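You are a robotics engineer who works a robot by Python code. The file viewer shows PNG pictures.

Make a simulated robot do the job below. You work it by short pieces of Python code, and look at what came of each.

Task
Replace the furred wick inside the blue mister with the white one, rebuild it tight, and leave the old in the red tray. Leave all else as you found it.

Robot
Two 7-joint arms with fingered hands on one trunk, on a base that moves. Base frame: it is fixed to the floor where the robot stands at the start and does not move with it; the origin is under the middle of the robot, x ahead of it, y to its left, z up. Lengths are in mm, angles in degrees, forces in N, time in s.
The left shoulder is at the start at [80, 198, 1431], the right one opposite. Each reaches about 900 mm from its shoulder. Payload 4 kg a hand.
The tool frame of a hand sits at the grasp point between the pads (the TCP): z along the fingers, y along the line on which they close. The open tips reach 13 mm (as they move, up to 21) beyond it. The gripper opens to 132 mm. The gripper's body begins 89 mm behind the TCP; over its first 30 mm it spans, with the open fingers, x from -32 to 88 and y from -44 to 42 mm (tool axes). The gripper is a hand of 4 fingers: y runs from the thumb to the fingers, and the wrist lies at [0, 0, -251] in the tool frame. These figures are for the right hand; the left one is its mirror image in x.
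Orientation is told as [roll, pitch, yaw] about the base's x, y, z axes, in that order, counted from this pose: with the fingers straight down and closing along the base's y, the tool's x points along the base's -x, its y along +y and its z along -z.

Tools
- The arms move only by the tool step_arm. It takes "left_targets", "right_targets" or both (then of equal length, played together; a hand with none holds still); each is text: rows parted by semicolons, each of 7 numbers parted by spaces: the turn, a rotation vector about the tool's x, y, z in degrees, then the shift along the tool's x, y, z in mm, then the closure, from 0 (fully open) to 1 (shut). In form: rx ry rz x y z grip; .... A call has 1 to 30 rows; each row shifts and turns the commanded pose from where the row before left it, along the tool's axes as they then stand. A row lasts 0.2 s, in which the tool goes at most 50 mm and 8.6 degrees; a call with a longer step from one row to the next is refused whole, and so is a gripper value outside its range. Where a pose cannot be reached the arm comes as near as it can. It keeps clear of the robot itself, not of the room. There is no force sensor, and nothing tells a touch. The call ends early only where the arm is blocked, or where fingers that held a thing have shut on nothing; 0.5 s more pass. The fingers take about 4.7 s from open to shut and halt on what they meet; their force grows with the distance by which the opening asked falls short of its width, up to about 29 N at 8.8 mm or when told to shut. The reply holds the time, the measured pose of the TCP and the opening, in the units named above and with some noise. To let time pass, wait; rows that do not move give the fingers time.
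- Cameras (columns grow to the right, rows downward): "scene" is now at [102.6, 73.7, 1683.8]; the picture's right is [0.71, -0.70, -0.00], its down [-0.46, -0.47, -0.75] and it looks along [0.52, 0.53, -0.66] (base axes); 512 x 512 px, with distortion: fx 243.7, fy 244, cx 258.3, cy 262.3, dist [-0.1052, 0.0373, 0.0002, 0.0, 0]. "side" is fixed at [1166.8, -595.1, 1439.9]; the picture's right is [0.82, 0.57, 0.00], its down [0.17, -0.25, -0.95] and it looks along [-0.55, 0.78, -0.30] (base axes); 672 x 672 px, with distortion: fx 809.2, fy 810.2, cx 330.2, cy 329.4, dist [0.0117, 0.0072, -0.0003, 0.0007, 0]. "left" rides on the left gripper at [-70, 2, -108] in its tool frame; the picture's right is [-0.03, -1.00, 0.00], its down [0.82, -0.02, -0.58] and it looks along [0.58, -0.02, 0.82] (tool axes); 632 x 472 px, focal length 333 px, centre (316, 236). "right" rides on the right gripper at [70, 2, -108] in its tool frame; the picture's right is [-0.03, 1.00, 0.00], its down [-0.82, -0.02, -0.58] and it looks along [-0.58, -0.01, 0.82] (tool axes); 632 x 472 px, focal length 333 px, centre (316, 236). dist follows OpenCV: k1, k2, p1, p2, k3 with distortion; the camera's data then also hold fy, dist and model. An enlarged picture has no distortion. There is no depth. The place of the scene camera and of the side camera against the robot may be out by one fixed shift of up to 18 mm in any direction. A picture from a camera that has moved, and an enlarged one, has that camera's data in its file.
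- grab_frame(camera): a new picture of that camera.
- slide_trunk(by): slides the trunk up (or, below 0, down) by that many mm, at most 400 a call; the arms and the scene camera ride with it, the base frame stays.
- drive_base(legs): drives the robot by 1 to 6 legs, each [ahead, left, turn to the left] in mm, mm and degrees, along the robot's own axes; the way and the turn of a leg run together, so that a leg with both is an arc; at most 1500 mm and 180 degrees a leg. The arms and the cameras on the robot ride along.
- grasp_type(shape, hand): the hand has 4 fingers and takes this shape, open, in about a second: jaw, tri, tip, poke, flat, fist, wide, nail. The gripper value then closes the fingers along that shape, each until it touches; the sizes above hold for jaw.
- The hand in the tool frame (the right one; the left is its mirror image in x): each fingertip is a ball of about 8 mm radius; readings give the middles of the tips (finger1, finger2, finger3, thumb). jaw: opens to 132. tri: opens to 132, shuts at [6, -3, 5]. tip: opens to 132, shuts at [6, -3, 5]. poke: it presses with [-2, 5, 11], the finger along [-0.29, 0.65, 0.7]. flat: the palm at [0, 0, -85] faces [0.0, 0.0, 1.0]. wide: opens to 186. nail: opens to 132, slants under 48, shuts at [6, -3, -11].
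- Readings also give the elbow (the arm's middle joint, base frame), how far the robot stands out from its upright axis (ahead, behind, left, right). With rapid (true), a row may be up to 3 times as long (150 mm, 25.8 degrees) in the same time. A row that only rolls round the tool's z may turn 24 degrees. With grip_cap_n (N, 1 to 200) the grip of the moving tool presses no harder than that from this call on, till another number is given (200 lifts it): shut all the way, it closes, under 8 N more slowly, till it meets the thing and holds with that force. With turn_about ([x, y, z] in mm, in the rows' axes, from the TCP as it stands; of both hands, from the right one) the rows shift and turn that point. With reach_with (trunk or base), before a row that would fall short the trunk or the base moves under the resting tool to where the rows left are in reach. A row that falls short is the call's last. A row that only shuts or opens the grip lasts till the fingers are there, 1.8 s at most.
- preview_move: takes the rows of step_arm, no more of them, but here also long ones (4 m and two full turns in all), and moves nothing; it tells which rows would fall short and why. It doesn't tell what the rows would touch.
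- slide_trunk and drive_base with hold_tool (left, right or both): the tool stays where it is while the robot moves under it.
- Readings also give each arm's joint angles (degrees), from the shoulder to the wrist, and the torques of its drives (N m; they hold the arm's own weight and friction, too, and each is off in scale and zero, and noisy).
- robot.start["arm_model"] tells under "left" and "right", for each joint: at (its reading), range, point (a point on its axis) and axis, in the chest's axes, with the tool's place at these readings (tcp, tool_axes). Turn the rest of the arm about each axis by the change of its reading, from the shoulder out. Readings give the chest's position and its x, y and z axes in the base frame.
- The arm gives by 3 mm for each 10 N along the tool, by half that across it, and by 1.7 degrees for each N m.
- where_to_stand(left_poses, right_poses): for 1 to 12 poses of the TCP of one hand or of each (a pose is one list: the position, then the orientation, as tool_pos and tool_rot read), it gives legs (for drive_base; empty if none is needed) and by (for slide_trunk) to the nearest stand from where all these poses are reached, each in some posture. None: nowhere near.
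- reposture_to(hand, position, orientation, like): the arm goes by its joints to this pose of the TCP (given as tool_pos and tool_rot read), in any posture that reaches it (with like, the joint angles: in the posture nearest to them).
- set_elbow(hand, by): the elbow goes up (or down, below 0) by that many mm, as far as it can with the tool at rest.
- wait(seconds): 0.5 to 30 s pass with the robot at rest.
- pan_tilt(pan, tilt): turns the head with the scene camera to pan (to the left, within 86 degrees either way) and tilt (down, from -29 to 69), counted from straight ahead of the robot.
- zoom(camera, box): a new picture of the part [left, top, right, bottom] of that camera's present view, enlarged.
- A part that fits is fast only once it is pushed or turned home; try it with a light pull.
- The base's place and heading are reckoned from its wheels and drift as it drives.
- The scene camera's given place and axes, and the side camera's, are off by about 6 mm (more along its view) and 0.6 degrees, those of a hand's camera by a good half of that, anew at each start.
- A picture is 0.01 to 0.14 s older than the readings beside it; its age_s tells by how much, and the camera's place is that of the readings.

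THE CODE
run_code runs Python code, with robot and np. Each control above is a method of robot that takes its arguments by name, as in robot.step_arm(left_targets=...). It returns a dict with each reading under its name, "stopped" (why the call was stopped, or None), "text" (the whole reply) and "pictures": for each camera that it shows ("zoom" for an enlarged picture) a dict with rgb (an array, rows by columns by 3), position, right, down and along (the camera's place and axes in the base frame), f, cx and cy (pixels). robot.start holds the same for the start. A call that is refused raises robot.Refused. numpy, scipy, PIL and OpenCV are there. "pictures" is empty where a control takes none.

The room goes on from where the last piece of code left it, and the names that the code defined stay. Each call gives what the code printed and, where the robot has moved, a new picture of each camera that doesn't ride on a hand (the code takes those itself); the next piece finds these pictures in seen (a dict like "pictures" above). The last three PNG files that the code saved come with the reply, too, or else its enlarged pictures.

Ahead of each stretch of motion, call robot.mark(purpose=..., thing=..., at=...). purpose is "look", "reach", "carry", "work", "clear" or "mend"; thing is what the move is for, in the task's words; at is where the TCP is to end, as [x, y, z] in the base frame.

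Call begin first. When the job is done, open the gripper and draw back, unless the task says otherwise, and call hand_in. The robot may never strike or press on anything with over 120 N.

Request:
begin()

```text
The code runs in /workdir/runs/start0.
clock: 0.0
left_tool_pos: [301.4, 346.5, 980.2]
left_tool_rot: [0.1, 0.1, 0.0]
left_grip_width: 132.1
left_shape: jaw
left_fingertips: [[-17.8, 73.3, 5.6], [17.5, 74.3, 5.3], [17.9, -74.2, 5.2], [-17.7, -73.9, 4.8]]
left_joint angles: [34.0, -41.5, 57.0, 96.3, 58.4, -145.9, 114.4]
left_joint torques: [0.79, 4.25, 8.12, 6.78, -0.2, 0.03, 0.23]
left_elbow: [53.8, 177.5, 1153.6]
right_tool_pos: [317.7, 2.6, 1009.6]
right_tool_rot: [-0.1, 0.0, 0.0]
right_grip_width: 131.8
right_shape: jaw
right_fingertips: [[17.3, 74.2, 5.4], [-19.0, 74.2, 5.2], [-18.1, -73.9, 5.1], [17.6, -73.8, 5.2]]
right_joint angles: [-40.2, -32.3, 60.3, 88.4, 111.2, 158.1, 61.3]
right_joint torques: [-1.37, 4.02, 9.77, 7.05, 0.12, -0.03, 0.07]
right_elbow: [94.6, -181.9, 1154.7]
trunk travel left (down, up): [-840.0, 0.0]
robot x, y, heading: [1.7, 2.2, 0.2]
stands out: [395.0, 275.0, 430.0, 337.0]
chest position: [1.9, 0.4, 1431.0]
chest axes: [[1.0, 0.0, -0.0008], [0.0, 1.0, -0.0005], [0.0008, 0.0005, 1.0]]
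head pan, tilt: [45.5, 41.4]
at 0 s; pictures: scene, side
```

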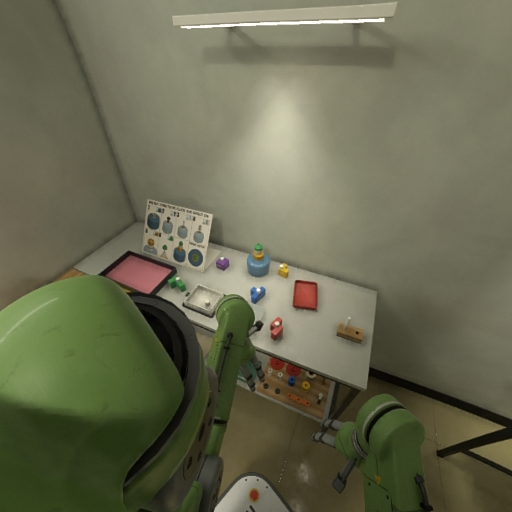

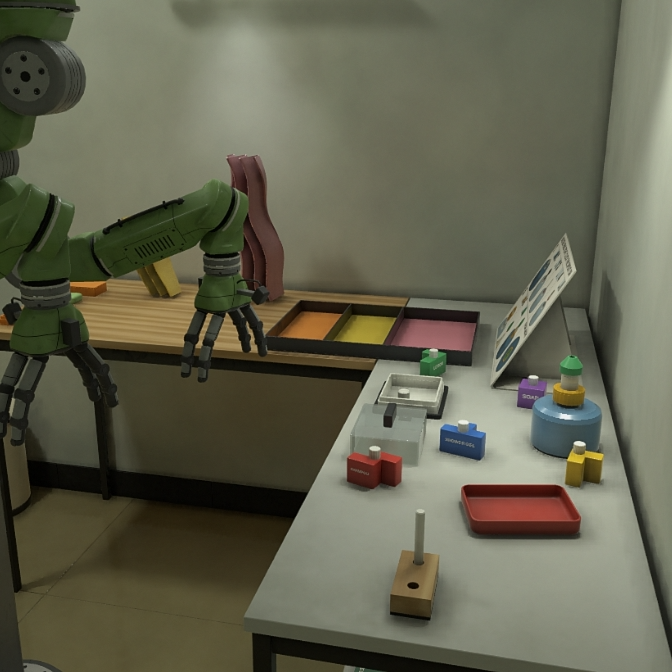

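```python
from PIL import Image
print(robot.start.keys())
print(robot.start['arm_model'])
def Z(cam, box, name):
    r = robot.zoom(camera=cam, box=box)
    p = r['pictures']['zoom']
    Image.fromarray(p['rgb']).save(name+'.png')
    return p
a=Z('scene',[135,190,225,280],'z1')
b=Z('side',[505,340,625,470],'z2')
c=Z('scene',[170,220,330,380],'z3')
print({k:v for k,v in a.items() if k!='rgb'}, a['rgb'].shape)
print({k:v for k,v in robot.start['pictures']['scene'].items() if k!='rgb'})
```

```text
dict_keys(['stopped', 'text', 'clock', 'left_tool_pos', 'left_tool_rot', 'left_grip_width', 'left_shape', 'left_fingertips', 'left_joint angles', 'left_joint torques', 'left_elbow', 'right_tool_pos', 'right_tool_rot', 'right_grip_width', 'right_shape', 'right_fingertips', 'right_joint angles', 'right_joint torques', 'right_elbow', 'trunk travel left (down, up)', 'robot x, y, heading', 'stands out', 'chest position', 'chest axes', 'head pan, tilt', 'pictures', 'arm_model'])
{'left': {'at': [34.03, -41.45, 57.01, 96.31, 58.41, -145.86, 114.43], 'range': [[-107.0, 107.0], [-66.0, 124.0], [-26.0, 95.0], [2.0, 147.0], [-164.0, 164.0], [-164.0, 164.0], [-172.0, 172.0]], 'point': [[78.8, 196.7, 100.4], [78.9, 196.8, 0.3], [-13.2, 134.6, -125.7], [53.1, 179.3, -277.7], [139.3, 237.6, -274.7], [298.8, 345.3, -197.2], [298.9, 345.4, -267.2]], 'axis': [[-0.0008, -0.0005, 1.0], [0.5597, -0.8287, 0.0], [0.5597, -0.8287, 0.0], [0.5597, -0.8287, 0.0], [-0.7688, -0.5192, -0.3734], [-0.3589, -0.7898, 0.4975], [-0.0023, -0.0024, 1.0]], 'slides': [False, False, False, False, False, False, False], 'tcp': [299.3, 345.9, -448.6], 'tool_axes': [[-1.0, -0.0005, -0.0023], [-0.0005, 1.0, 0.0024], [0.0023, 0.0024, -1.0]]}, 'right': {'at': [-40.18, -32.25, 60.33, 88.39, 111.15, 158.09, 61.34], 'range': [[-107.0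, 107.0], [-66.0, 124.0], [-26.0, 95.0], [2.0, 147.0], [-164.0, 164.0], [-164.0, 164.0], [-172.0, 172.0]], 'point': [[78.8, -198.3, 100.1], [78.9, -198.3, 0.1], [10.5, -256.0, -142.0], [95.3, -184.5, -273.1], [174.3, -117.7, -261.8], [316.2, 2.1, -169.1], [316.2, 2.1, -239.1]], 'axis': [[0.0008, 0.0005, -1.0], [0.6452, -0.764, 0.0001], [0.6452, -0.764, 0.0001], [0.6452, -0.764, 0.0001], [0.6836, 0.5774, 0.4465], [0.4158, 0.7601, -0.4993], [0.0009, 0.0007, -1.0]], 'slides': [False, False, False, False, False, False, False], 'tcp': [316.4, 2.2, -420.5], 'tool_axes': [[-1.0, 0.0, -0.0009], [0.0, 1.0, 0.0007], [0.0009, 0.0007, -1.0]]}}
{'position': array([ 102.6,   73.7, 1683.8]), 'right': array([ 7.138e-01, -7.003e-01, -2.000e-04]), 'down': array([-0.464 , -0.4728, -0.7491]), 'along': array([ 0.5245,  0.5349, -0.6624]), 'f': 1323.4, 'cx': 693.2, 'cy': 409.7, 'age_s': 0.017} (512, 512, 3)
{'position': array([ 102.6,   73.7, 1683.8]), 'right': array([ 7.138e-01, -7.003e-01, -2.000e-04]), 'down': array([-0.464 , -0.4728, -0.7491]), 'along': array([ 0.5245,  0.5349, -0.6624]), 'f': 243.7, 'cx': 258.3, 'cy': 262.3, 'fy': 244.0, 'dist': array([-0.1052,  0.0373,  0.0002,  0.    ,  0.    ]), 'model': 'radial', 'age_s': 0.017}
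at 0 s; pictures: z1.png, z2.png, z3.png
```

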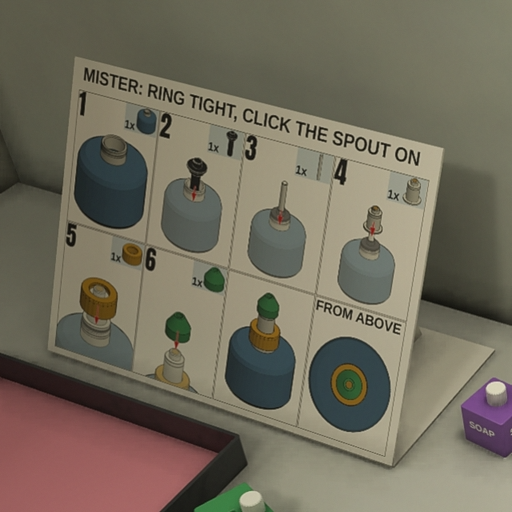

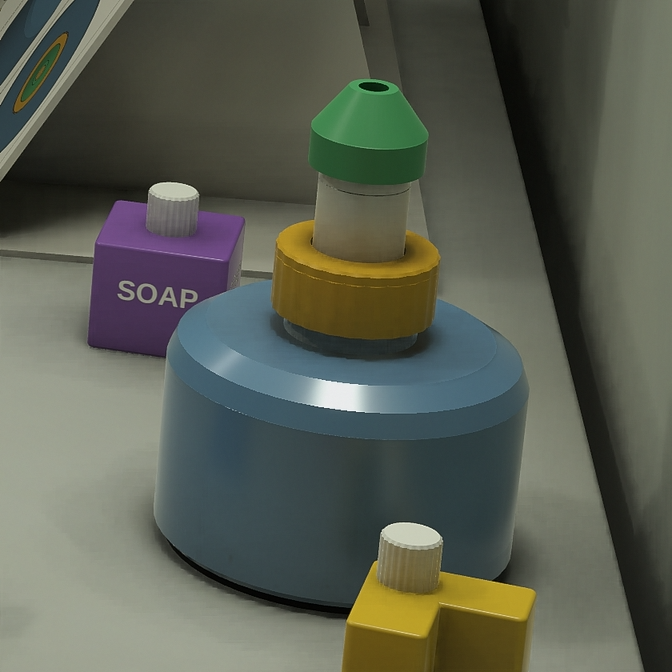

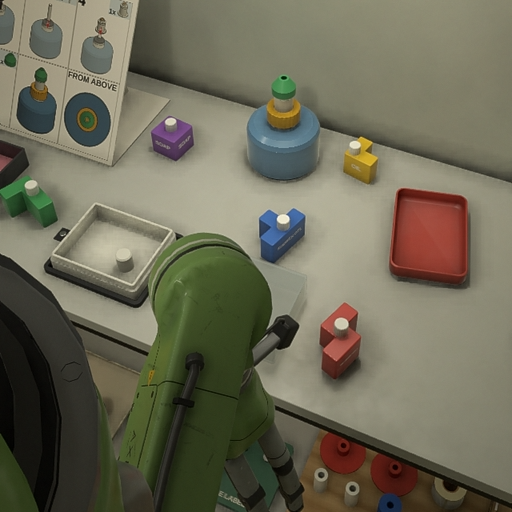

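```python
a=Z('scene',[143,203,183,243],'z1')
b=Z('scene',[173,208,213,248],'z2')
c=Z('scene',[140,228,192,270],'z3')
```

```text
at 0 s; pictures: z1.png, z2.png, z3.png
```

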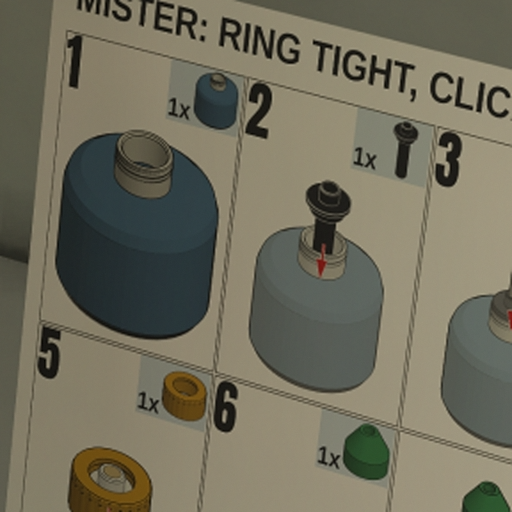

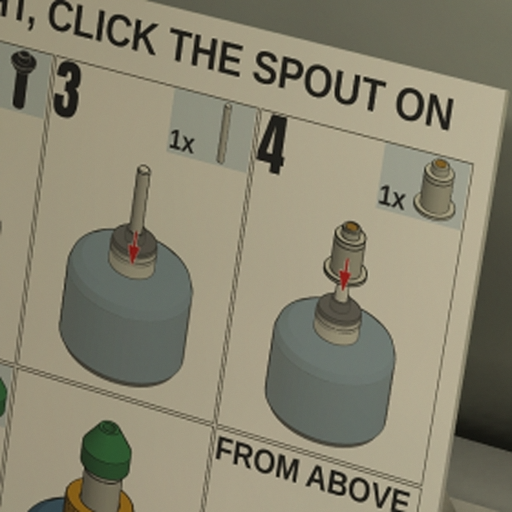

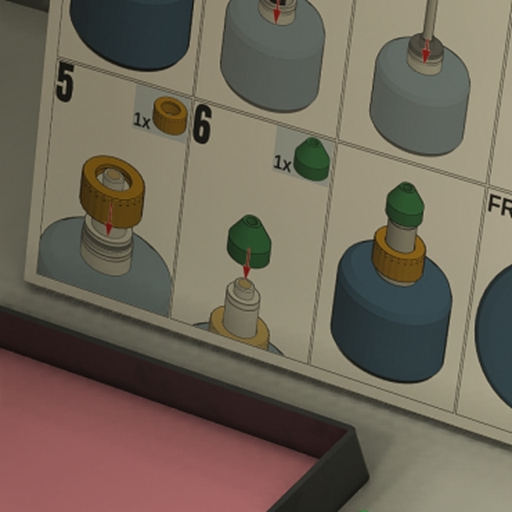

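```python
a=Z('scene',[325,305,375,355],'z1')
b=Z('side',[355,500,485,630],'z2')
c=Z('side',[330,330,640,640],'z3')
```

```text
at 0 s; pictures: z1.png, z2.png, z3.png
```

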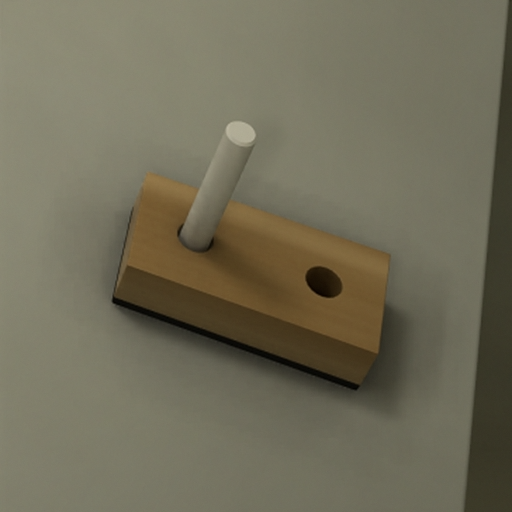

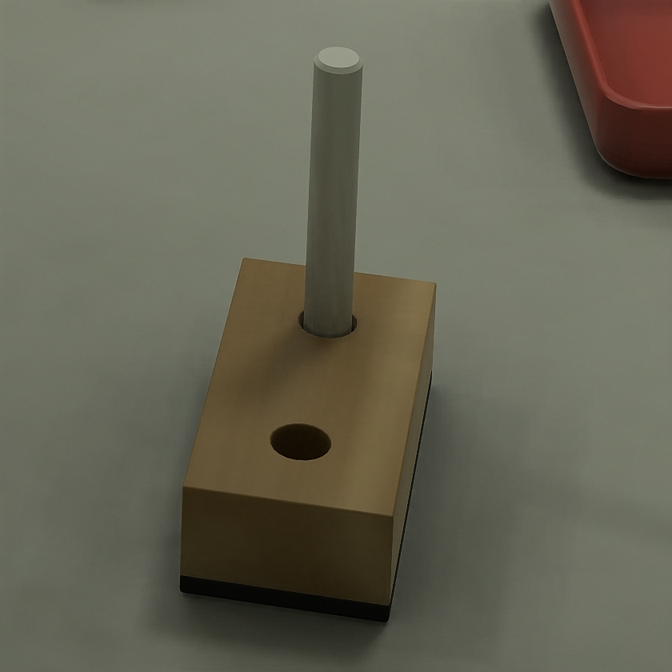

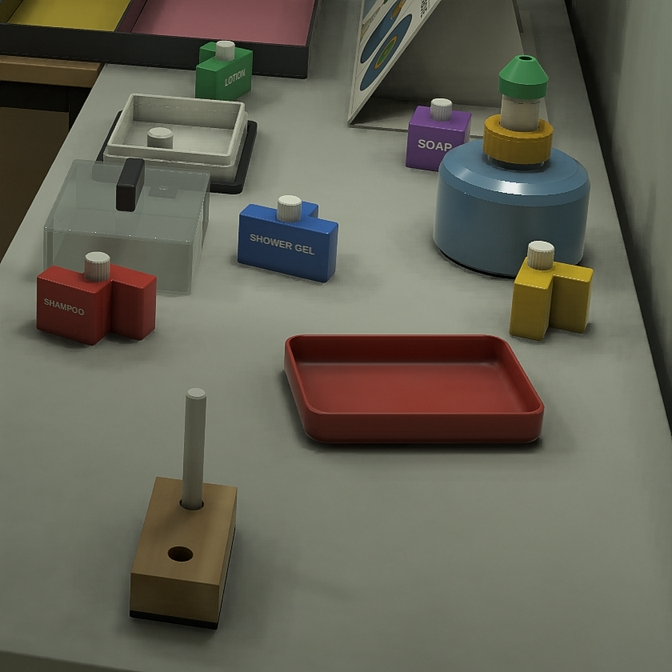

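```python
import cv2
def ray(p,u,v):
    if 'dist' in p and p.get('dist') is not None:
        K=np.array([[p['f'],0,p['cx']],[0,p.get('fy',p['f']),p['cy']],[0,0,1]])
        x,y=cv2.undistortPointsIter(np.array([[[u,v]]],float),K,np.array(p['dist'],float),None,None,(3,100,1e-9))[0,0]
    else:
        x=(u-p['cx'])/p['f']; y=(v-p['cy'])/p.get('fy',p['f'])
    d=np.array(p['along'])+x*np.array(p['right'])+y*np.array(p['down'])
    return np.array(p['position'],float), d/np.linalg.norm(d)
def tri(*rs):
    A=np.zeros((3,3));b=np.zeros(3)
    for o,d in rs:
        M=np.eye(3)-np.outer(d,d);A+=M;b+=M@o
    x=np.linalg.solve(A,b)
    return x.round(1),[round(float(np.linalg.norm(np.cross(x-o,d))),1) for o,d in rs]
def onz(p,u,v,z):
    o,d=ray(p,u,v);return (o+d*(z-o[2])/d[2]).round(1)
def proj(p,X):
    X=np.atleast_2d(np.array(X,float))-np.array(p['position'])
    z=X@np.array(p['along']);x=X@np.array(p['right'])/z;y=X@np.array(p['down'])/z
    if 'dist' in p and p.get('dist') is not None:
        k1,k2,p1,p2,k3=p['dist'];r2=x*x+y*y;s=1+k1*r2+k2*r2**2+k3*r2**3
        x,y=x*s+2*p1*x*y+p2*(r2+2*x*x),y*s+p1*(r2+2*y*y)+2*p2*x*y
    return np.c_[p['cx']+p['f']*x,p['cy']+p.get('fy',p['f'])*y]
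wS,wD,tD=a,b,c
print('wick top',tri(ray(wS,240,133),ray(wD,338,57)))
print('hole1',tri(ray(wS,195.5,237),ray(wD,328,321)))
print('hole2',tri(ray(wS,324,282),ray(wD,301,441)))
print('block bottom corner',tri(ray(wS,357,389),ray(wD,180,592)))
print('block top corner',tri(ray(wS,378,352),ray(wD,183,487)))
print('block top corner',tri(ray(wS,390,255),ray(wD,393,516)))
mS=Z('scene',[236,238,282,284],'z1')
mD=Z('side',[505,345,625,465],'z2')
tS=Z('scene',[225,245,385,405],'z3')
```

```text
wick top (array([738.8, 219.5, 907.4]), [2.0, 2.0])
hole1 (array([739.3, 219.5, 832.7]), [2.4, 2.4])
hole2 (array([758.4, 171.4, 832.8]), [2.1, 2.1])
block bottom corner (array([744.6, 140.2, 803.4]), [2.6, 2.6])
block top corner (array([744.5, 140.1, 832.6]), [2.4, 2.4])
block top corner (array([790.1, 158.5, 832.5]), [2.0, 2.0])
at 0 s; pictures: z1.png, z2.png, z3.png
```

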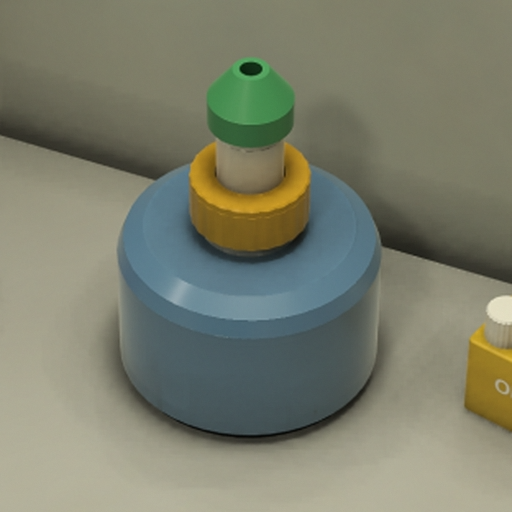

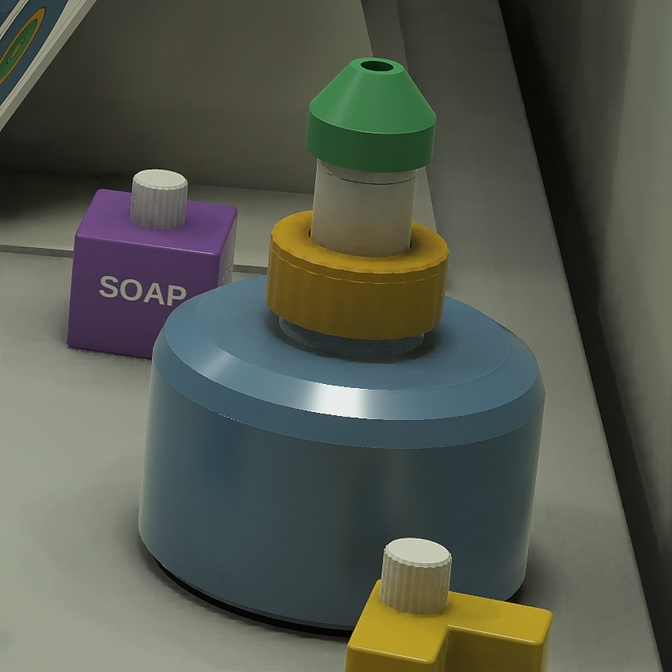

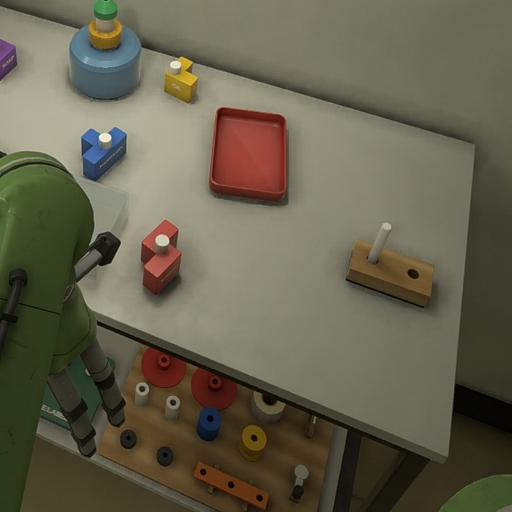

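```python
S0=robot.start['pictures']['scene'];D0=robot.start['pictures']['side']
print('spout top',tri(ray(mS,250.5,68),ray(mD,377,65)))
print('yellow cap',tri(ray(tS,175,66),ray(tD,541,247)))
print('blue cap',tri(ray(tS,105,138),ray(tD,290,200)))
print('red cap',tri(ray(tS,162,242),ray(tD,97,258)))
for nm,(u,v) in dict(tr_a=(216,108),tr_b=(289,116),tr_c=(286,198),tr_d=(209,190)).items(): print(nm,onz(tS,u,v,825))
for nm,(u,v) in dict(tr_a=(505,335),tr_b=(545,413),tr_c=(303,413),tr_d=(285,335)).items(): print(nm,onz(tD,u,v,825))
print('table corner front-right',onz(tS,447,457,803),onz(D0,246,617,803), tri(ray(tS,447,457),ray(D0,246,617)))
print('table back-right',onz(tS,475,145,803))
print('table front',onz(tS,100,320,803),onz(D0,376,361,803))
print('table back',onz(tS,20,14,803),onz(D0,586,310,803))
print('soap',onz(mD,160,180,860),onz(S0,222,258,860))
print('card', onz(tD,349,125,803), onz(S0,204,271,803),onz(S0,141,253,803))
print('glass box', [onz(tD,*q,803) for q in [(48,291),(190,293),(207,228)]])
```

```text
spout top (array([753.2, 735.9, 971.4]), [6.0, 6.0])
yellow cap (array([810.8, 631.6, 860.7]), [4.6, 4.6])
blue cap (array([618.1, 599.1, 861.2]), [4.3, 4.3])
red cap (array([546.6, 420.1, 860.2]), [2.5, 2.5])
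tr_a [818.5 547.2 825. ]
tr_b [887.9 454.1 825. ]
tr_c [749.6 362.5 825. ]
tr_d [681.9 449.  825. ]
tr_a [815.7 539.7 825. ]
tr_b [874.4 451.3 825. ]
tr_c [743.2 359.5 825. ]
tr_d [686.  449.1 825. ]
table corner front-right [597.9  36.  803. ] [601.7  32.7 803. ] (array([599.3,  35.7, 800.2]), [0.2, 0.2])
table back-right [1064.7  221.8  803. ]
table front [436.5 423.3 803. ] [246.8 904.2 803. ]
table back [765.  981.1 803. ] [ 506.4 1594.8  803. ]
soap [635.1 869.3 860. ] [643.4 895.8 860. ]
card [532.1 903.3 803. ] [547.3 936.1 803. ] [ 368.1 1324.   803. ]
glass box [array([485. , 444.3, 803. ]), array([577.8, 505.1, 803. ]), array([531.6, 617.5, 803. ])]
at 0 s; pictures: none, as the robot has not moved
```

```python
bS=Z('scene',[180,352,340,512],'z1')
wlS=Z('scene',[330,330,512,512],'z2')
bD=Z('side',[0,300,372,672],'z3')
A=np.array([np.cos(np.radians(22)),np.sin(np.radians(22)),0]);B=np.array([-A[1],A[0],0])
def ab(X): X=np.array(X,float); return np.array([X@A,X@B,X[2]]).round(1)
def xy(a,b,z): return a*A+b*B+np.array([0,0,z])
print('wall foot',ab(onz(S0,372,378,0)),ab(onz(S0,500,427,0)))
for z in (150,200,250,300,350): print(z,onz(S0,250,474,z),onz(S0,290,510,z),onz(S0,214,510,z),onz(D0,30,662,z),onz(D0,55,670,z))
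```

```text
wall foot [1069.2 -422.8    0. ] [ 1060.5 -1186.5     0. ]
150 [181.  212.8 150. ] [223.6  -9.7 150. ] [-24.9 233.8 150. ] [-279.2  272.3  150. ] [-210.4  288.4  150. ]
200 [178.4 208.2 200. ] [219.7  -7.  200. ] [-20.7 228.6 200. ] [-223.1  238.7  200. ] [-157.   254.2  200. ]
250 [175.9 203.7 250. ] [215.7  -4.3 250. ] [-16.6 223.4 250. ] [-167.1  205.   250. ] [-103.6  219.9  250. ]
300 [173.3 199.2 300. ] [211.8  -1.5 300. ] [-12.4 218.2 300. ] [-111.   171.4  300. ] [-50.2 185.7 300. ]
350 [170.8 194.6 350. ] [207.8   1.2 350. ] [ -8.3 213.  350. ] [-55.  137.8 350. ] [  3.1 151.4 350. ]
at 0 s; pictures: z1.png, z2.png, z3.png
```

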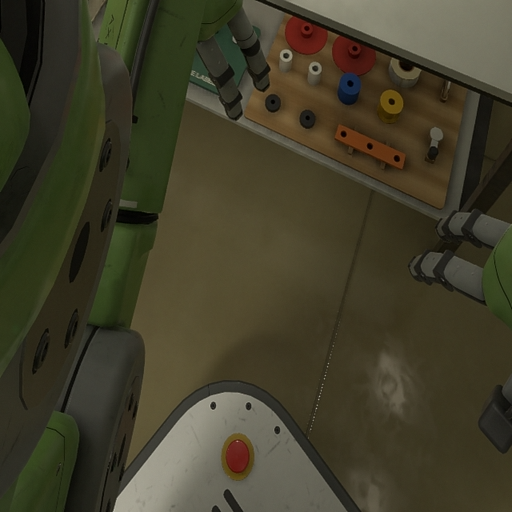

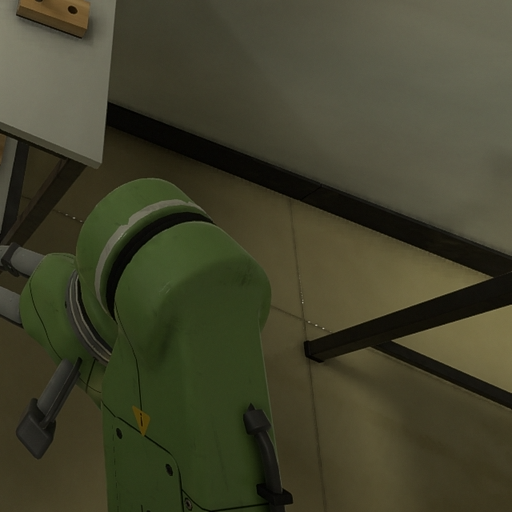

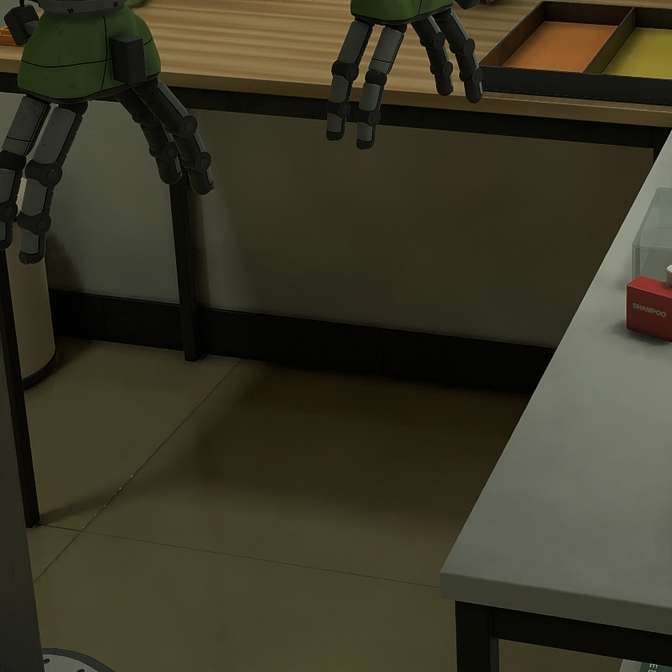

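```python
sD=Z('side',[240,540,372,672],'z1')
for z in (100,200,300,400): print(z,ab(onz(bS,185,95,z)),ab(onz(bS,437,217,z)),ab(onz(bD,622,670,z)))
print('pink',ab(onz(D0,270,302,803)),'3tray',ab(onz(D0,268,351,803)),ab(onz(D0,473,365,803)))
print('wood front',ab(onz(D0,376,361,803)),ab(onz(D0,100,343,803)))
print('wood leg',ab(onz(bD,33,525,0)))
print('dish',[ab(onz(tD,*q,803)) for q in [(243,195),(257,130),(105,125)]])
print('card',ab(onz(tD,349,125,803)), ab(onz(S0,204,271,803)),ab(onz(S0,141,253,803)), 'top',ab(tri(ray(S0,213,214),ray(D0,576,270))[0]))
def circ(c,r,z,n=72):
    t=np.linspace(0,2*np.pi,n);return np.c_[c[0]+r*np.cos(t),c[1]+r*np.sin(t),np.full(n,z)]
def overlay(p,curves,name,scale=1):
    im=cv2.resize(p['rgb'].copy(),None,fx=scale,fy=scale,interpolation=cv2.INTER_CUBIC)
    for cv in curves:
        q=(proj(p,cv)+0.5)*scale-0.5
        for u,v in q:
            if abs(u)<5000 and abs(v)<5000: cv2.circle(im,(int(round(u)),int(round(v))),1 if len(q)>8 else 3,(255,0,255),-1)
    Image.fromarray(im).save(name+'.png')
prof=[(57,803),(60,808),(60,868),(56,877),(46,883),(27,893),(27,916),(15,930),(19,942),(19,954),(8,971)]
cD=onz(mD,377,65,971);cS=onz(mS,250.5,68,971);print(cD,cS,ab(cD),ab(cS))
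overlay(mD,[circ(cD,r,z) for r,z in prof],'z2');overlay(mS,[circ(cS,r,z) for r,z in prof],'z3',1.3)
```

```text
100 [639.3 410.9 100. ] [ 633.1 -139.1  100. ] [539.5 545.2 100. ]
200 [606.7 386.8 200. ] [ 600.8 -128.4  200. ] [563.4 430.7 200. ]
300 [574.1 362.8 300. ] [ 568.6 -117.7  300. ] [587.2 316.2 300. ]
400 [541.5 338.7 400. ] [ 536.4 -107.   400. ] [611.  201.7 400. ]
pink [ 182.5 1170.1  803. ] 3tray [304.2 756.9 803. ] [787.  769.2 803. ]
wood front [567.5 745.9 803. ] [-115.7  721.3  803. ]
wood leg [-477.7  770.7    0. ]
dish [array([747.3, 448.5, 803. ]), array([745.8, 605.1, 803. ]), array([600.5, 584.9, 803. ])]
card [831.7 638.2 803. ] [858.1 662.9 803. ] [ 837.3 1089.7  803. ] top [ 985.8  648.3 1070.2]
[754.5 720.9 971. ] [760.7 743.3 971. ] [969.6 385.8 971. ] [983.8 404.2 971. ]
at 0 s; pictures: z1.png, z2.png, z3.png
```

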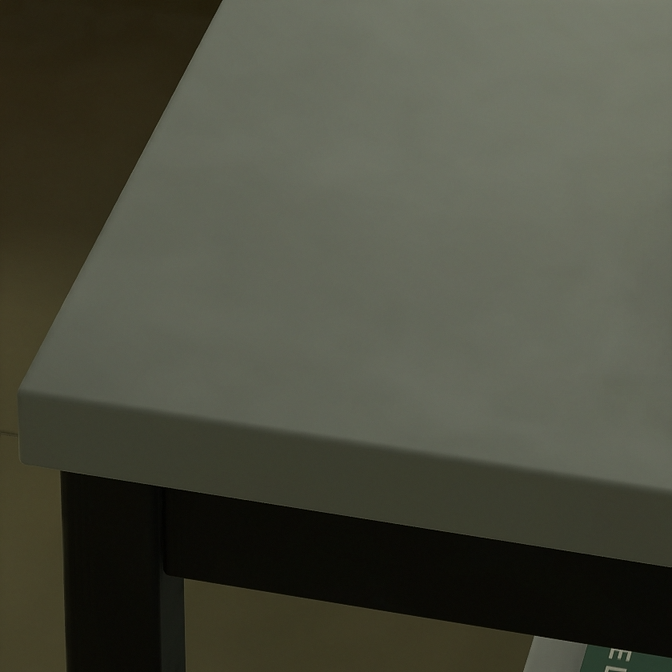

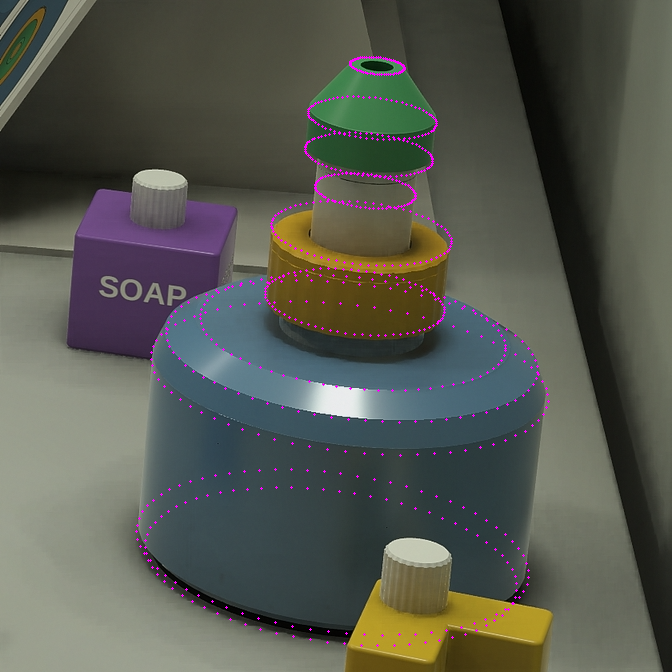

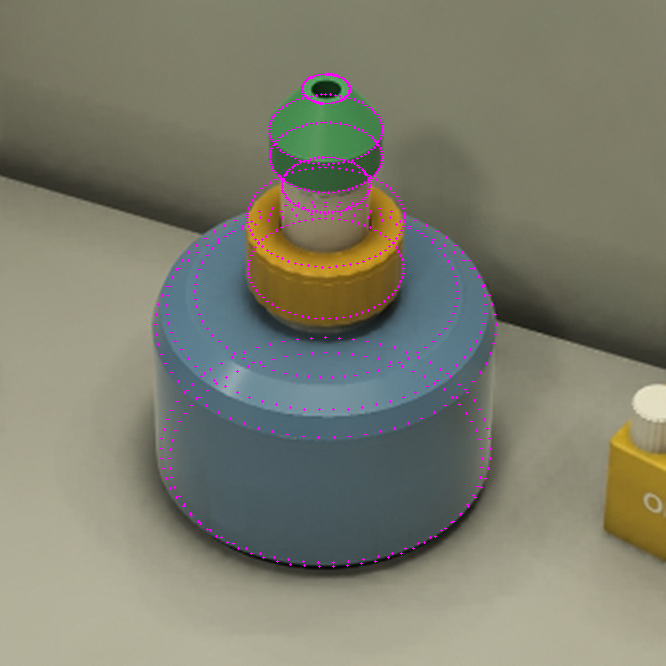

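```python
from scipy.spatial.transform import Rotation as Rot
from scipy.optimize import least_squares
R0=np.diag([-1.,1,-1])
def rpy2R(r): return Rot.from_euler('xyz',r,degrees=True).as_matrix()@R0
def R2rpy(R): return Rot.from_matrix(R@R0.T).as_euler('xyz',degrees=True)
AM=robot.start['arm_model']
def fk(h,q,pts=False):
    m=AM[h];R=np.eye(3);t=np.zeros(3);P=[]
    for i in range(7):
        ax=np.array(m['axis'][i]);ax/=np.linalg.norm(ax);p=np.array(m['point'][i])
        P.append(R@p+t)
        Ri=Rot.from_rotvec(ax*np.radians(q[i]-m['at'][i])).as_matrix()
        t=t+R@(p-Ri@p);R=R@Ri
    out=(R@np.array(m['tcp'])+t,R@np.array(m['tool_axes']).T)
    return out+(np.array(P),) if pts else out
def ik(h,p,R,cp,cR,q0):
    pl=cR.T@(p-cp);Rl=cR.T@R;rg=np.array(AM[h]['range']);q0=np.clip(q0,rg[:,0]+1.1,rg[:,1]-1.1)
    def f(q):
        a,b=fk(h,q);return np.r_[a-pl,Rot.from_matrix(b@Rl.T).as_rotvec()*200,(q-q0)*0.01]
    s=least_squares(f,q0,bounds=(rg[:,0]+1,rg[:,1]-1))
    return s.x,np.linalg.norm(s.fun[:6])
def Rz(d): return Rot.from_euler('z',d,degrees=True).as_matrix()
st=robot.start
def tips(st,h): return np.array(st[h+'_tool_pos'])+np.array(st[h+'_fingertips'])@rpy2R(st[h+'_tool_rot']).T
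hL=Z('side',[165,290,285,410],'z1');hR=Z('side',[0,340,130,470],'z2');hS=Z('scene',[235,345,345,455],'z3')
overlay(hL,[tips(st,'left')],'z1');overlay(hR,[tips(st,'right')],'z2');overlay(hS,[tips(st,'right'),tips(st,'left')],'z3',1.5)
def Rleft(head,tilt,under=True):
    z=np.array([np.cos(np.radians(head))*np.cos(np.radians(tilt)),np.sin(np.radians(head))*np.cos(np.radians(tilt)),-np.sin(np.radians(tilt))])
    up=np.array([0,0,1.]);x=up-z*(up@z);x/=np.linalg.norm(x)
    if not under:x=-x
    return np.c_[x,np.cross(z,x),z]
M0=xy(974,398,0)
for (a0,b0,yaw,dz) in [(300,430,42,-100),(320,450,32,-100),(320,450,32,-150),(335,480,22,-150),(290,380,50,-100),(300,430,42,0)]:
    cp=xy(a0,b0,1431+dz);cR=Rz(yaw);print('---',a0,b0,yaw,dz)
    q=np.array(st['right_joint angles'])
    for nm,p in [('ring',M0+[0,0,903]),('high',M0+[0,0,1040]),('park',xy(760,120,815)),('tray',xy(893,127,840)),('wick',xy(767,-74,890))]:
        q,e=ik('right',p,rpy2R([0,0,22]),cp,cR,q);print(nm,q.round(),round(e,1))
    for under in (True,):
        q,e=ik('left',M0+[-15,0,848],Rleft(-3,30,under),cp,cR,np.array(st['left_joint angles']));print('left',under,q.round(),round(e,1),[ab(cp+cR@x) for x in fk('left',q,True)[2][[3,5]]])
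```

```text
--- 300 430 42 -100
ring [  7.  29.  27.  47. 133. 129.  57.] 0.0
high [  7.  29.  55.  30. 118. 150.  42.] 0.0
park [ 45. -24.  52.  71. 136. 125.  21.] 0.0
tray [ 38.   6.  41.  52. 137. 123.  29.] 0.0
wick [ 67.   3.  55.  47. 132. 131.  -4.] 0.0
left True [-38.  17.  43.   3.  99.  -6. 171.] 16.4 [array([ 510.6,  575.2, 1119.8]), array([754.9, 495.4, 951.3])]
--- 320 450 32 -100
ring [ -3.  33.  24.  45. 135. 127.  58.] 0.0
high [ -3.  33.  51.  29. 120. 148.  43.] 0.0
park [ 34. -21.  51.  71. 136. 125.  22.] 0.0
tray [ 27.   9.  39.  51. 137. 123.  30.] 0.0
wick [ 56.   5.  53.  47. 132. 131.  -3.] 0.0
left True [-34.  -2.  66.   3. 163.   8. 103.] 9.8 [array([ 511.7,  591.7, 1122.5]), array([755.9, 483.3, 970.6])]
--- 320 450 32 -150
ring [ -3.  33.  30.  46. 127. 138.  51.] 0.0
high [ -3.  37.  56.  22. 114. 155.  37.] 0.0
park [ 34. -24.  59.  72. 129. 137.  14.] 0.0
tray [ 27.   8.  46.  52. 130. 134.  23.] 0.0
wick [ 56.   4.  62.  44. 126. 140. -10.] 0.0
left True [-35.  -8.  78.   3. 163.  15.  99.] 12.5 [array([ 497.6,  596.4, 1092.6]), array([754.3, 479.5, 970.9])]
--- 335 480 22 -150
ring [-12.  38.  26.  43. 130. 135.  52.] 0.0
high [-12.  42.  50.  22. 116. 152.  38.] 0.0
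park [ 25. -18.  56.  69. 129. 136.  14.] 0.0
tray [ 18.  14.  41.  49. 132. 131.  24.] 0.0
wick [ 45.  11.  56.  42. 127. 138.  -8.] 0.0
left True [-28. -20.  90.   3. 163.  15. 101.] 1.8 [array([ 513.4,  624.3, 1098.8]), array([761.4, 493.4, 973.2])]
--- 290 380 50 -100
ring [ 11.  28.  27.  48. 133. 130.  60.] 0.0
high [ 11.  28.  56.  30. 118. 151.  44.] 0.0
park [ 50. -28.  52.  76. 136. 126.  24.] 0.0
tray [ 43.   2.  43.  56. 136. 126.  31.] 0.0
wick [ 73.  -5.  59.  52. 130. 134.  -5.] 0.0
left True [-39.  31.  28.   3.  99. -14. 171.] 14.1 [array([ 511.8,  543.4, 1131. ]), array([758.7, 495.7, 954.3])]
--- 300 430 42 0
ring [  7.  35.  14.  39. 147. 105.  70.] 0.0
high [  7.  26.  40.  38. 131. 133.  55.] 0.0
park [ 45. -15.  36.  65. 148. 104.  32.] 0.0
tray [ 38.  14.  25.  45. 149. 101.  41.] 0.0
wick [ 67.   8.  37.  46. 144. 111.   7.] 0.0
left True [-38.  47. -12.  19. 136.  -9. 135.] 14.6 [array([ 541.9,  565.3, 1198.1]), array([754.5, 496.2, 987.4])]
at 0 s; pictures: z1.png, z2.png, z3.png
```

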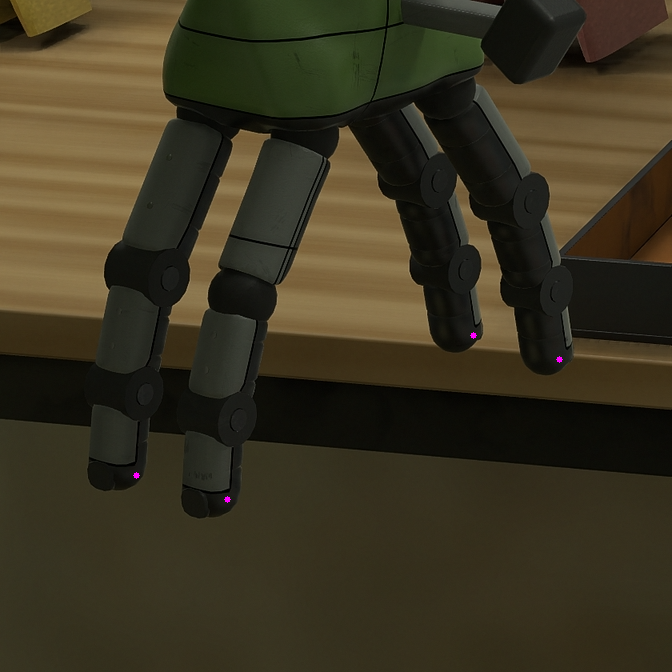

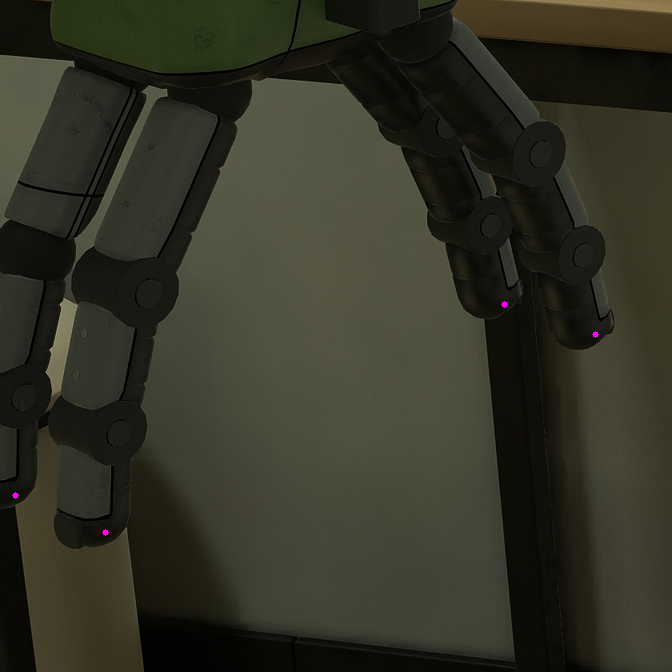

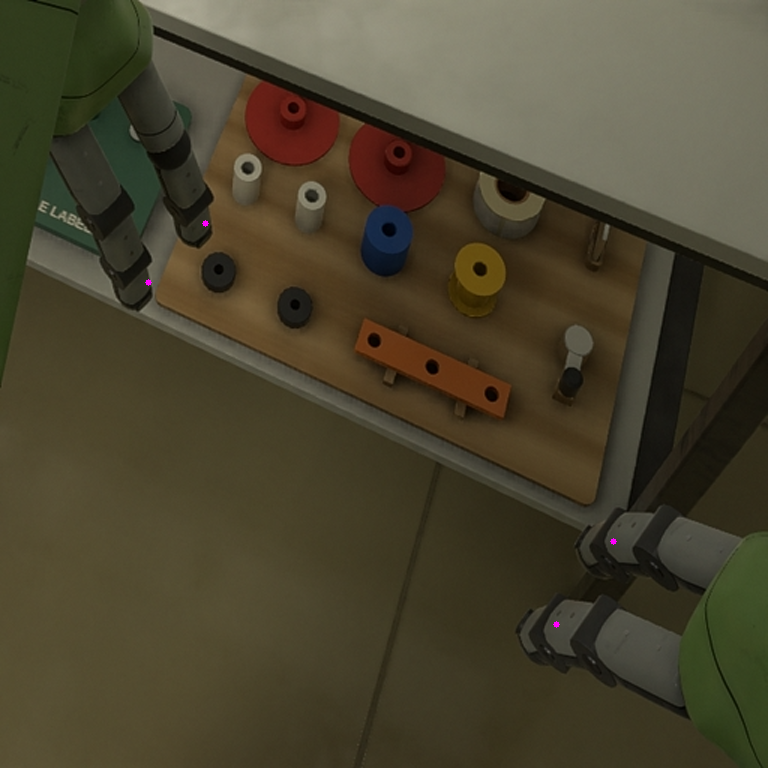

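```python
tgt=xy(315,450,0);d=Rz(-32)@(tgt-np.array([1.7,2.2,0]))
robot.mark(purpose='reach',thing='blue mister',at=[float(v) for v in (tgt+Rz(32)@np.array([316,0,1010])).round()])
st=robot.drive_base(legs=[[0,0,31.8],[float(d[0]),float(d[1]),0]])
print(st['text'])
st=robot.pan_tilt(pan=-28,tilt=52)
print(st['text'])
```

```text
clock: 5.6
left_tool_pos: [152.9, 992.4, 982.0]
left_tool_rot: [0.1, -0.1, 34.4]
left_grip_width: 132.1
left_shape: jaw
left_fingertips: [[-17.8, 73.3, 5.6], [17.5, 74.3, 5.3], [17.9, -74.2, 5.2], [-17.7, -73.9, 4.8]]
left_joint angles: [34.0, -40.1, 55.3, 97.8, 60.5, -148.5, 116.5]
left_joint torques: [0.53, 4.84, 8.18, 6.45, -0.27, 0.07, 0.26]
left_elbow: [44.6, 721.0, 1143.8]
right_tool_pos: [360.6, 717.7, 1008.7]
right_tool_rot: [0.0, 0.0, 34.3]
right_grip_width: 131.8
right_shape: jaw
right_fingertips: [[17.3, 74.2, 5.4], [-19.0, 74.2, 5.2], [-18.1, -73.9, 5.1], [17.6, -73.8, 5.2]]
right_joint angles: [-40.2, -33.3, 62.4, 87.1, 111.7, 157.5, 61.8]
right_joint torques: [-1.07, 4.73, 9.62, 6.58, 0.14, -0.15, 0.01]
right_elbow: [281.4, 441.4, 1159.3]
trunk travel left (down, up): [-837.0, 3.0]
robot x, y, heading: [101.8, 537.1, 34.2]
stands out: [394.0, 275.0, 429.0, 341.0]
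chest position: [101.1, 536.1, 1427.1]
chest axes: [[0.8259, 0.5638, 0.0007], [-0.5638, 0.8259, 0.0011], [0.0001, -0.0013, 1.0]]
head pan, tilt: [45.5, 41.4]
clock: 7.5
left_tool_pos: [153.1, 994.9, 981.2]
left_tool_rot: [0.0, 0.0, 34.4]
left_grip_width: 132.1
left_shape: jaw
left_fingertips: [[-17.8, 73.3, 5.6], [17.5, 74.3, 5.3], [17.9, -74.2, 5.2], [-17.7, -73.9, 4.8]]
left_joint angles: [34.0, -40.1, 55.3, 97.8, 60.5, -148.5, 116.5]
left_joint torques: [0.68, 4.41, 8.01, 6.54, -0.18, 0.03, 0.22]
left_elbow: [44.6, 721.0, 1143.8]
right_tool_pos: [362.1, 720.8, 1008.9]
right_tool_rot: [-0.1, 0.1, 34.3]
right_grip_width: 131.8
right_shape: jaw
right_fingertips: [[17.3, 74.2, 5.4], [-19.0, 74.2, 5.2], [-18.1, -73.9, 5.1], [17.6, -73.8, 5.2]]
right_joint angles: [-40.1, -33.3, 62.4, 87.1, 111.7, 157.5, 61.8]
right_joint torques: [-1.65, 4.27, 9.53, 6.75, 0.12, -0.06, 0.05]
right_elbow: [281.4, 441.4, 1159.3]
trunk travel left (down, up): [-837.0, 3.0]
robot x, y, heading: [101.8, 537.3, 34.2]
stands out: [396.0, 275.0, 430.0, 339.0]
chest position: [100.3, 539.2, 1426.6]
chest axes: [[0.8259, 0.5639, -0.0008], [-0.5639, 0.8259, -0.0005], [0.0004, 0.0009, 1.0]]
head pan, tilt: [-28.0, 52.0]
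at 7 s; pictures: scene, side
```

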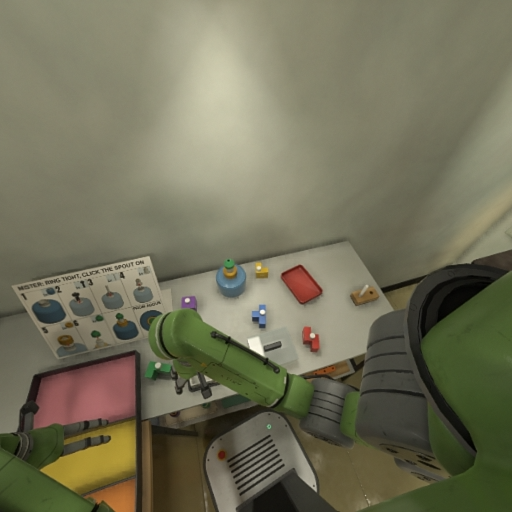

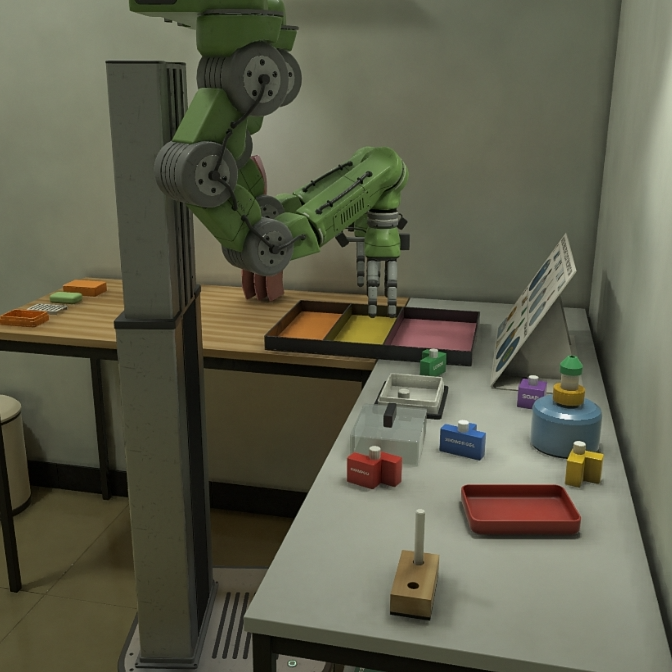

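```python
def G(cam,name=None):
    r=robot.grab_frame(camera=cam);p=r['pictures'][cam]
    if name: Image.fromarray(p['rgb']).save(name+'.png')
    return p,r
pR,r=G('right','z1');print(r['text']); print(r.keys())
mS2=Z('scene',[208,254,254,300],'z2')
aS2=Z('scene',[175,215,395,435],'z3')
print({k:v for k,v in pR.items() if k!='rgb'})
print({k:v for k,v in mS2.items() if k!='rgb'})
```

```text
taken
dict_keys(['stopped', 'text', 'taken', 'pictures'])
{'position': array([ 301.4,  682.7, 1118.1]), 'right': array([-5.435e-01,  8.394e-01, -2.000e-04]), 'down': array([0.686 , 0.4443, 0.5762]), 'along': array([ 0.4838,  0.313 , -0.8172]), 'f': 333.0, 'cx': 316.0, 'cy': 236.0, 'age_s': 0.032}
{'position': array([ 214.7,  566.6, 1663.2]), 'right': array([ 1.108e-01, -9.938e-01,  9.000e-04]), 'down': array([-0.7837, -0.0879, -0.6149]), 'along': array([ 0.6112,  0.0675, -0.7886]), 'f': 2695.0, 'cx': 559.9, 'cy': 92.4, 'age_s': 0.036}
at 7 s; pictures: z1.png, z2.png, z3.png
```

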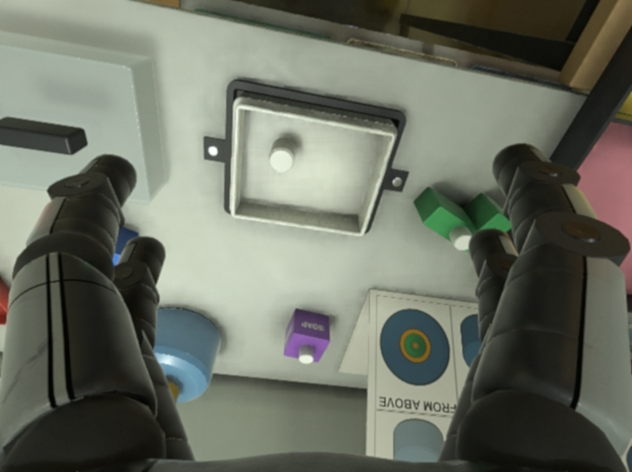

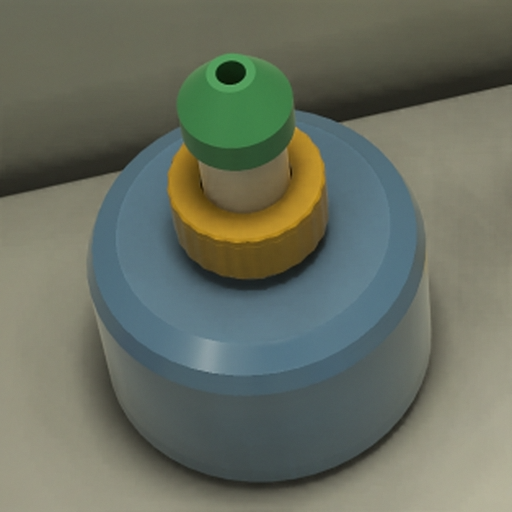

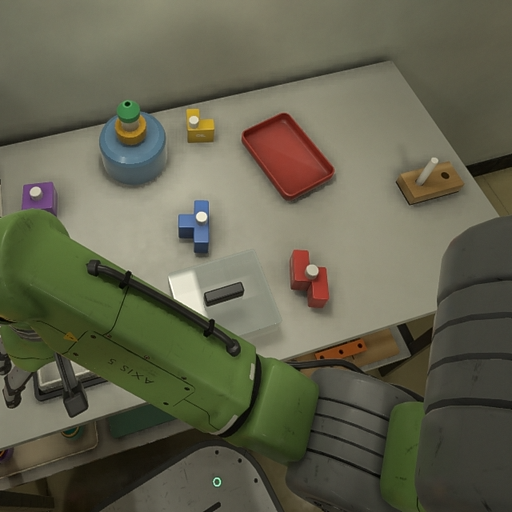

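```python
print('spout',ab(onz(mS2,230.5,72.5,971)),ab(cD),ab(cS))
for nm,q,qd,z in [('yel',(194,120),(541,247),861),('blue',(202,216),(290,200),861),('red',(312,270),(97,258),861),('soap',(35,192),(441,103),861),('wick',(435,160),(196,393),907)]:
    print(nm,ab(onz(aS2,*q,z)),ab(onz(tD,*qd,z)))
print('soap hand',ab(onz(pR,306,359,861)))
print('table back',ab(onz(aS2,391,61,803)),ab(onz(aS2,0,147,803)),ab(onz(pR,220,375,803)),ab(onz(pR,365,389,803)))
print('table front',ab(onz(aS2,436,313,803)),ab(onz(aS2,0,443,803)),ab(onz(pR,180,10,803)),ab(onz(pR,586,95,803)))
hR=Z('side',[320,215,432,327],'z1');overlay(hR,[tips(st,'right')],'z1')
def pose(st,h): return np.array(st[h+'_tool_pos'],float),rpy2R(st[h+'_tool_rot'])
def chest(st): return np.array(st['chest position']),np.array(st['chest axes']).T
print(ab(pose(st,'left')[0]),ab(pose(st,'right')[0]))
```

```text
spout [967.9 400.6 971. ] [969.6 385.8 971. ] [983.8 404.2 971. ]
yel [984.7 280.6 861. ] [984.6 272.4 861. ]
blue [791.3 321.5 861. ] [795.  316.3 861. ]
red [658.  183.5 861. ] [663.1 179.2 861. ]
soap [910.7 582.4 861. ] [913.9 563.8 861. ]
wick [763.2 -75.8 907. ] [766.1 -75.9 907. ]
soap hand [904.4 578.2 861. ]
table back [1065.3 -192.6  803. ] [1064.5  648.2  803. ] [1057.3  460.2  803. ] [1052.3  705.2  803. ]
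table front [559.    4.2 803. ] [565.8 675.4 803. ] [560.9 416.5 803. ] [556.7 769.3 803. ]
[514.6 865.1 981.2] [ 605.7  532.7 1008.9]
at 7 s; pictures: z1.png
```

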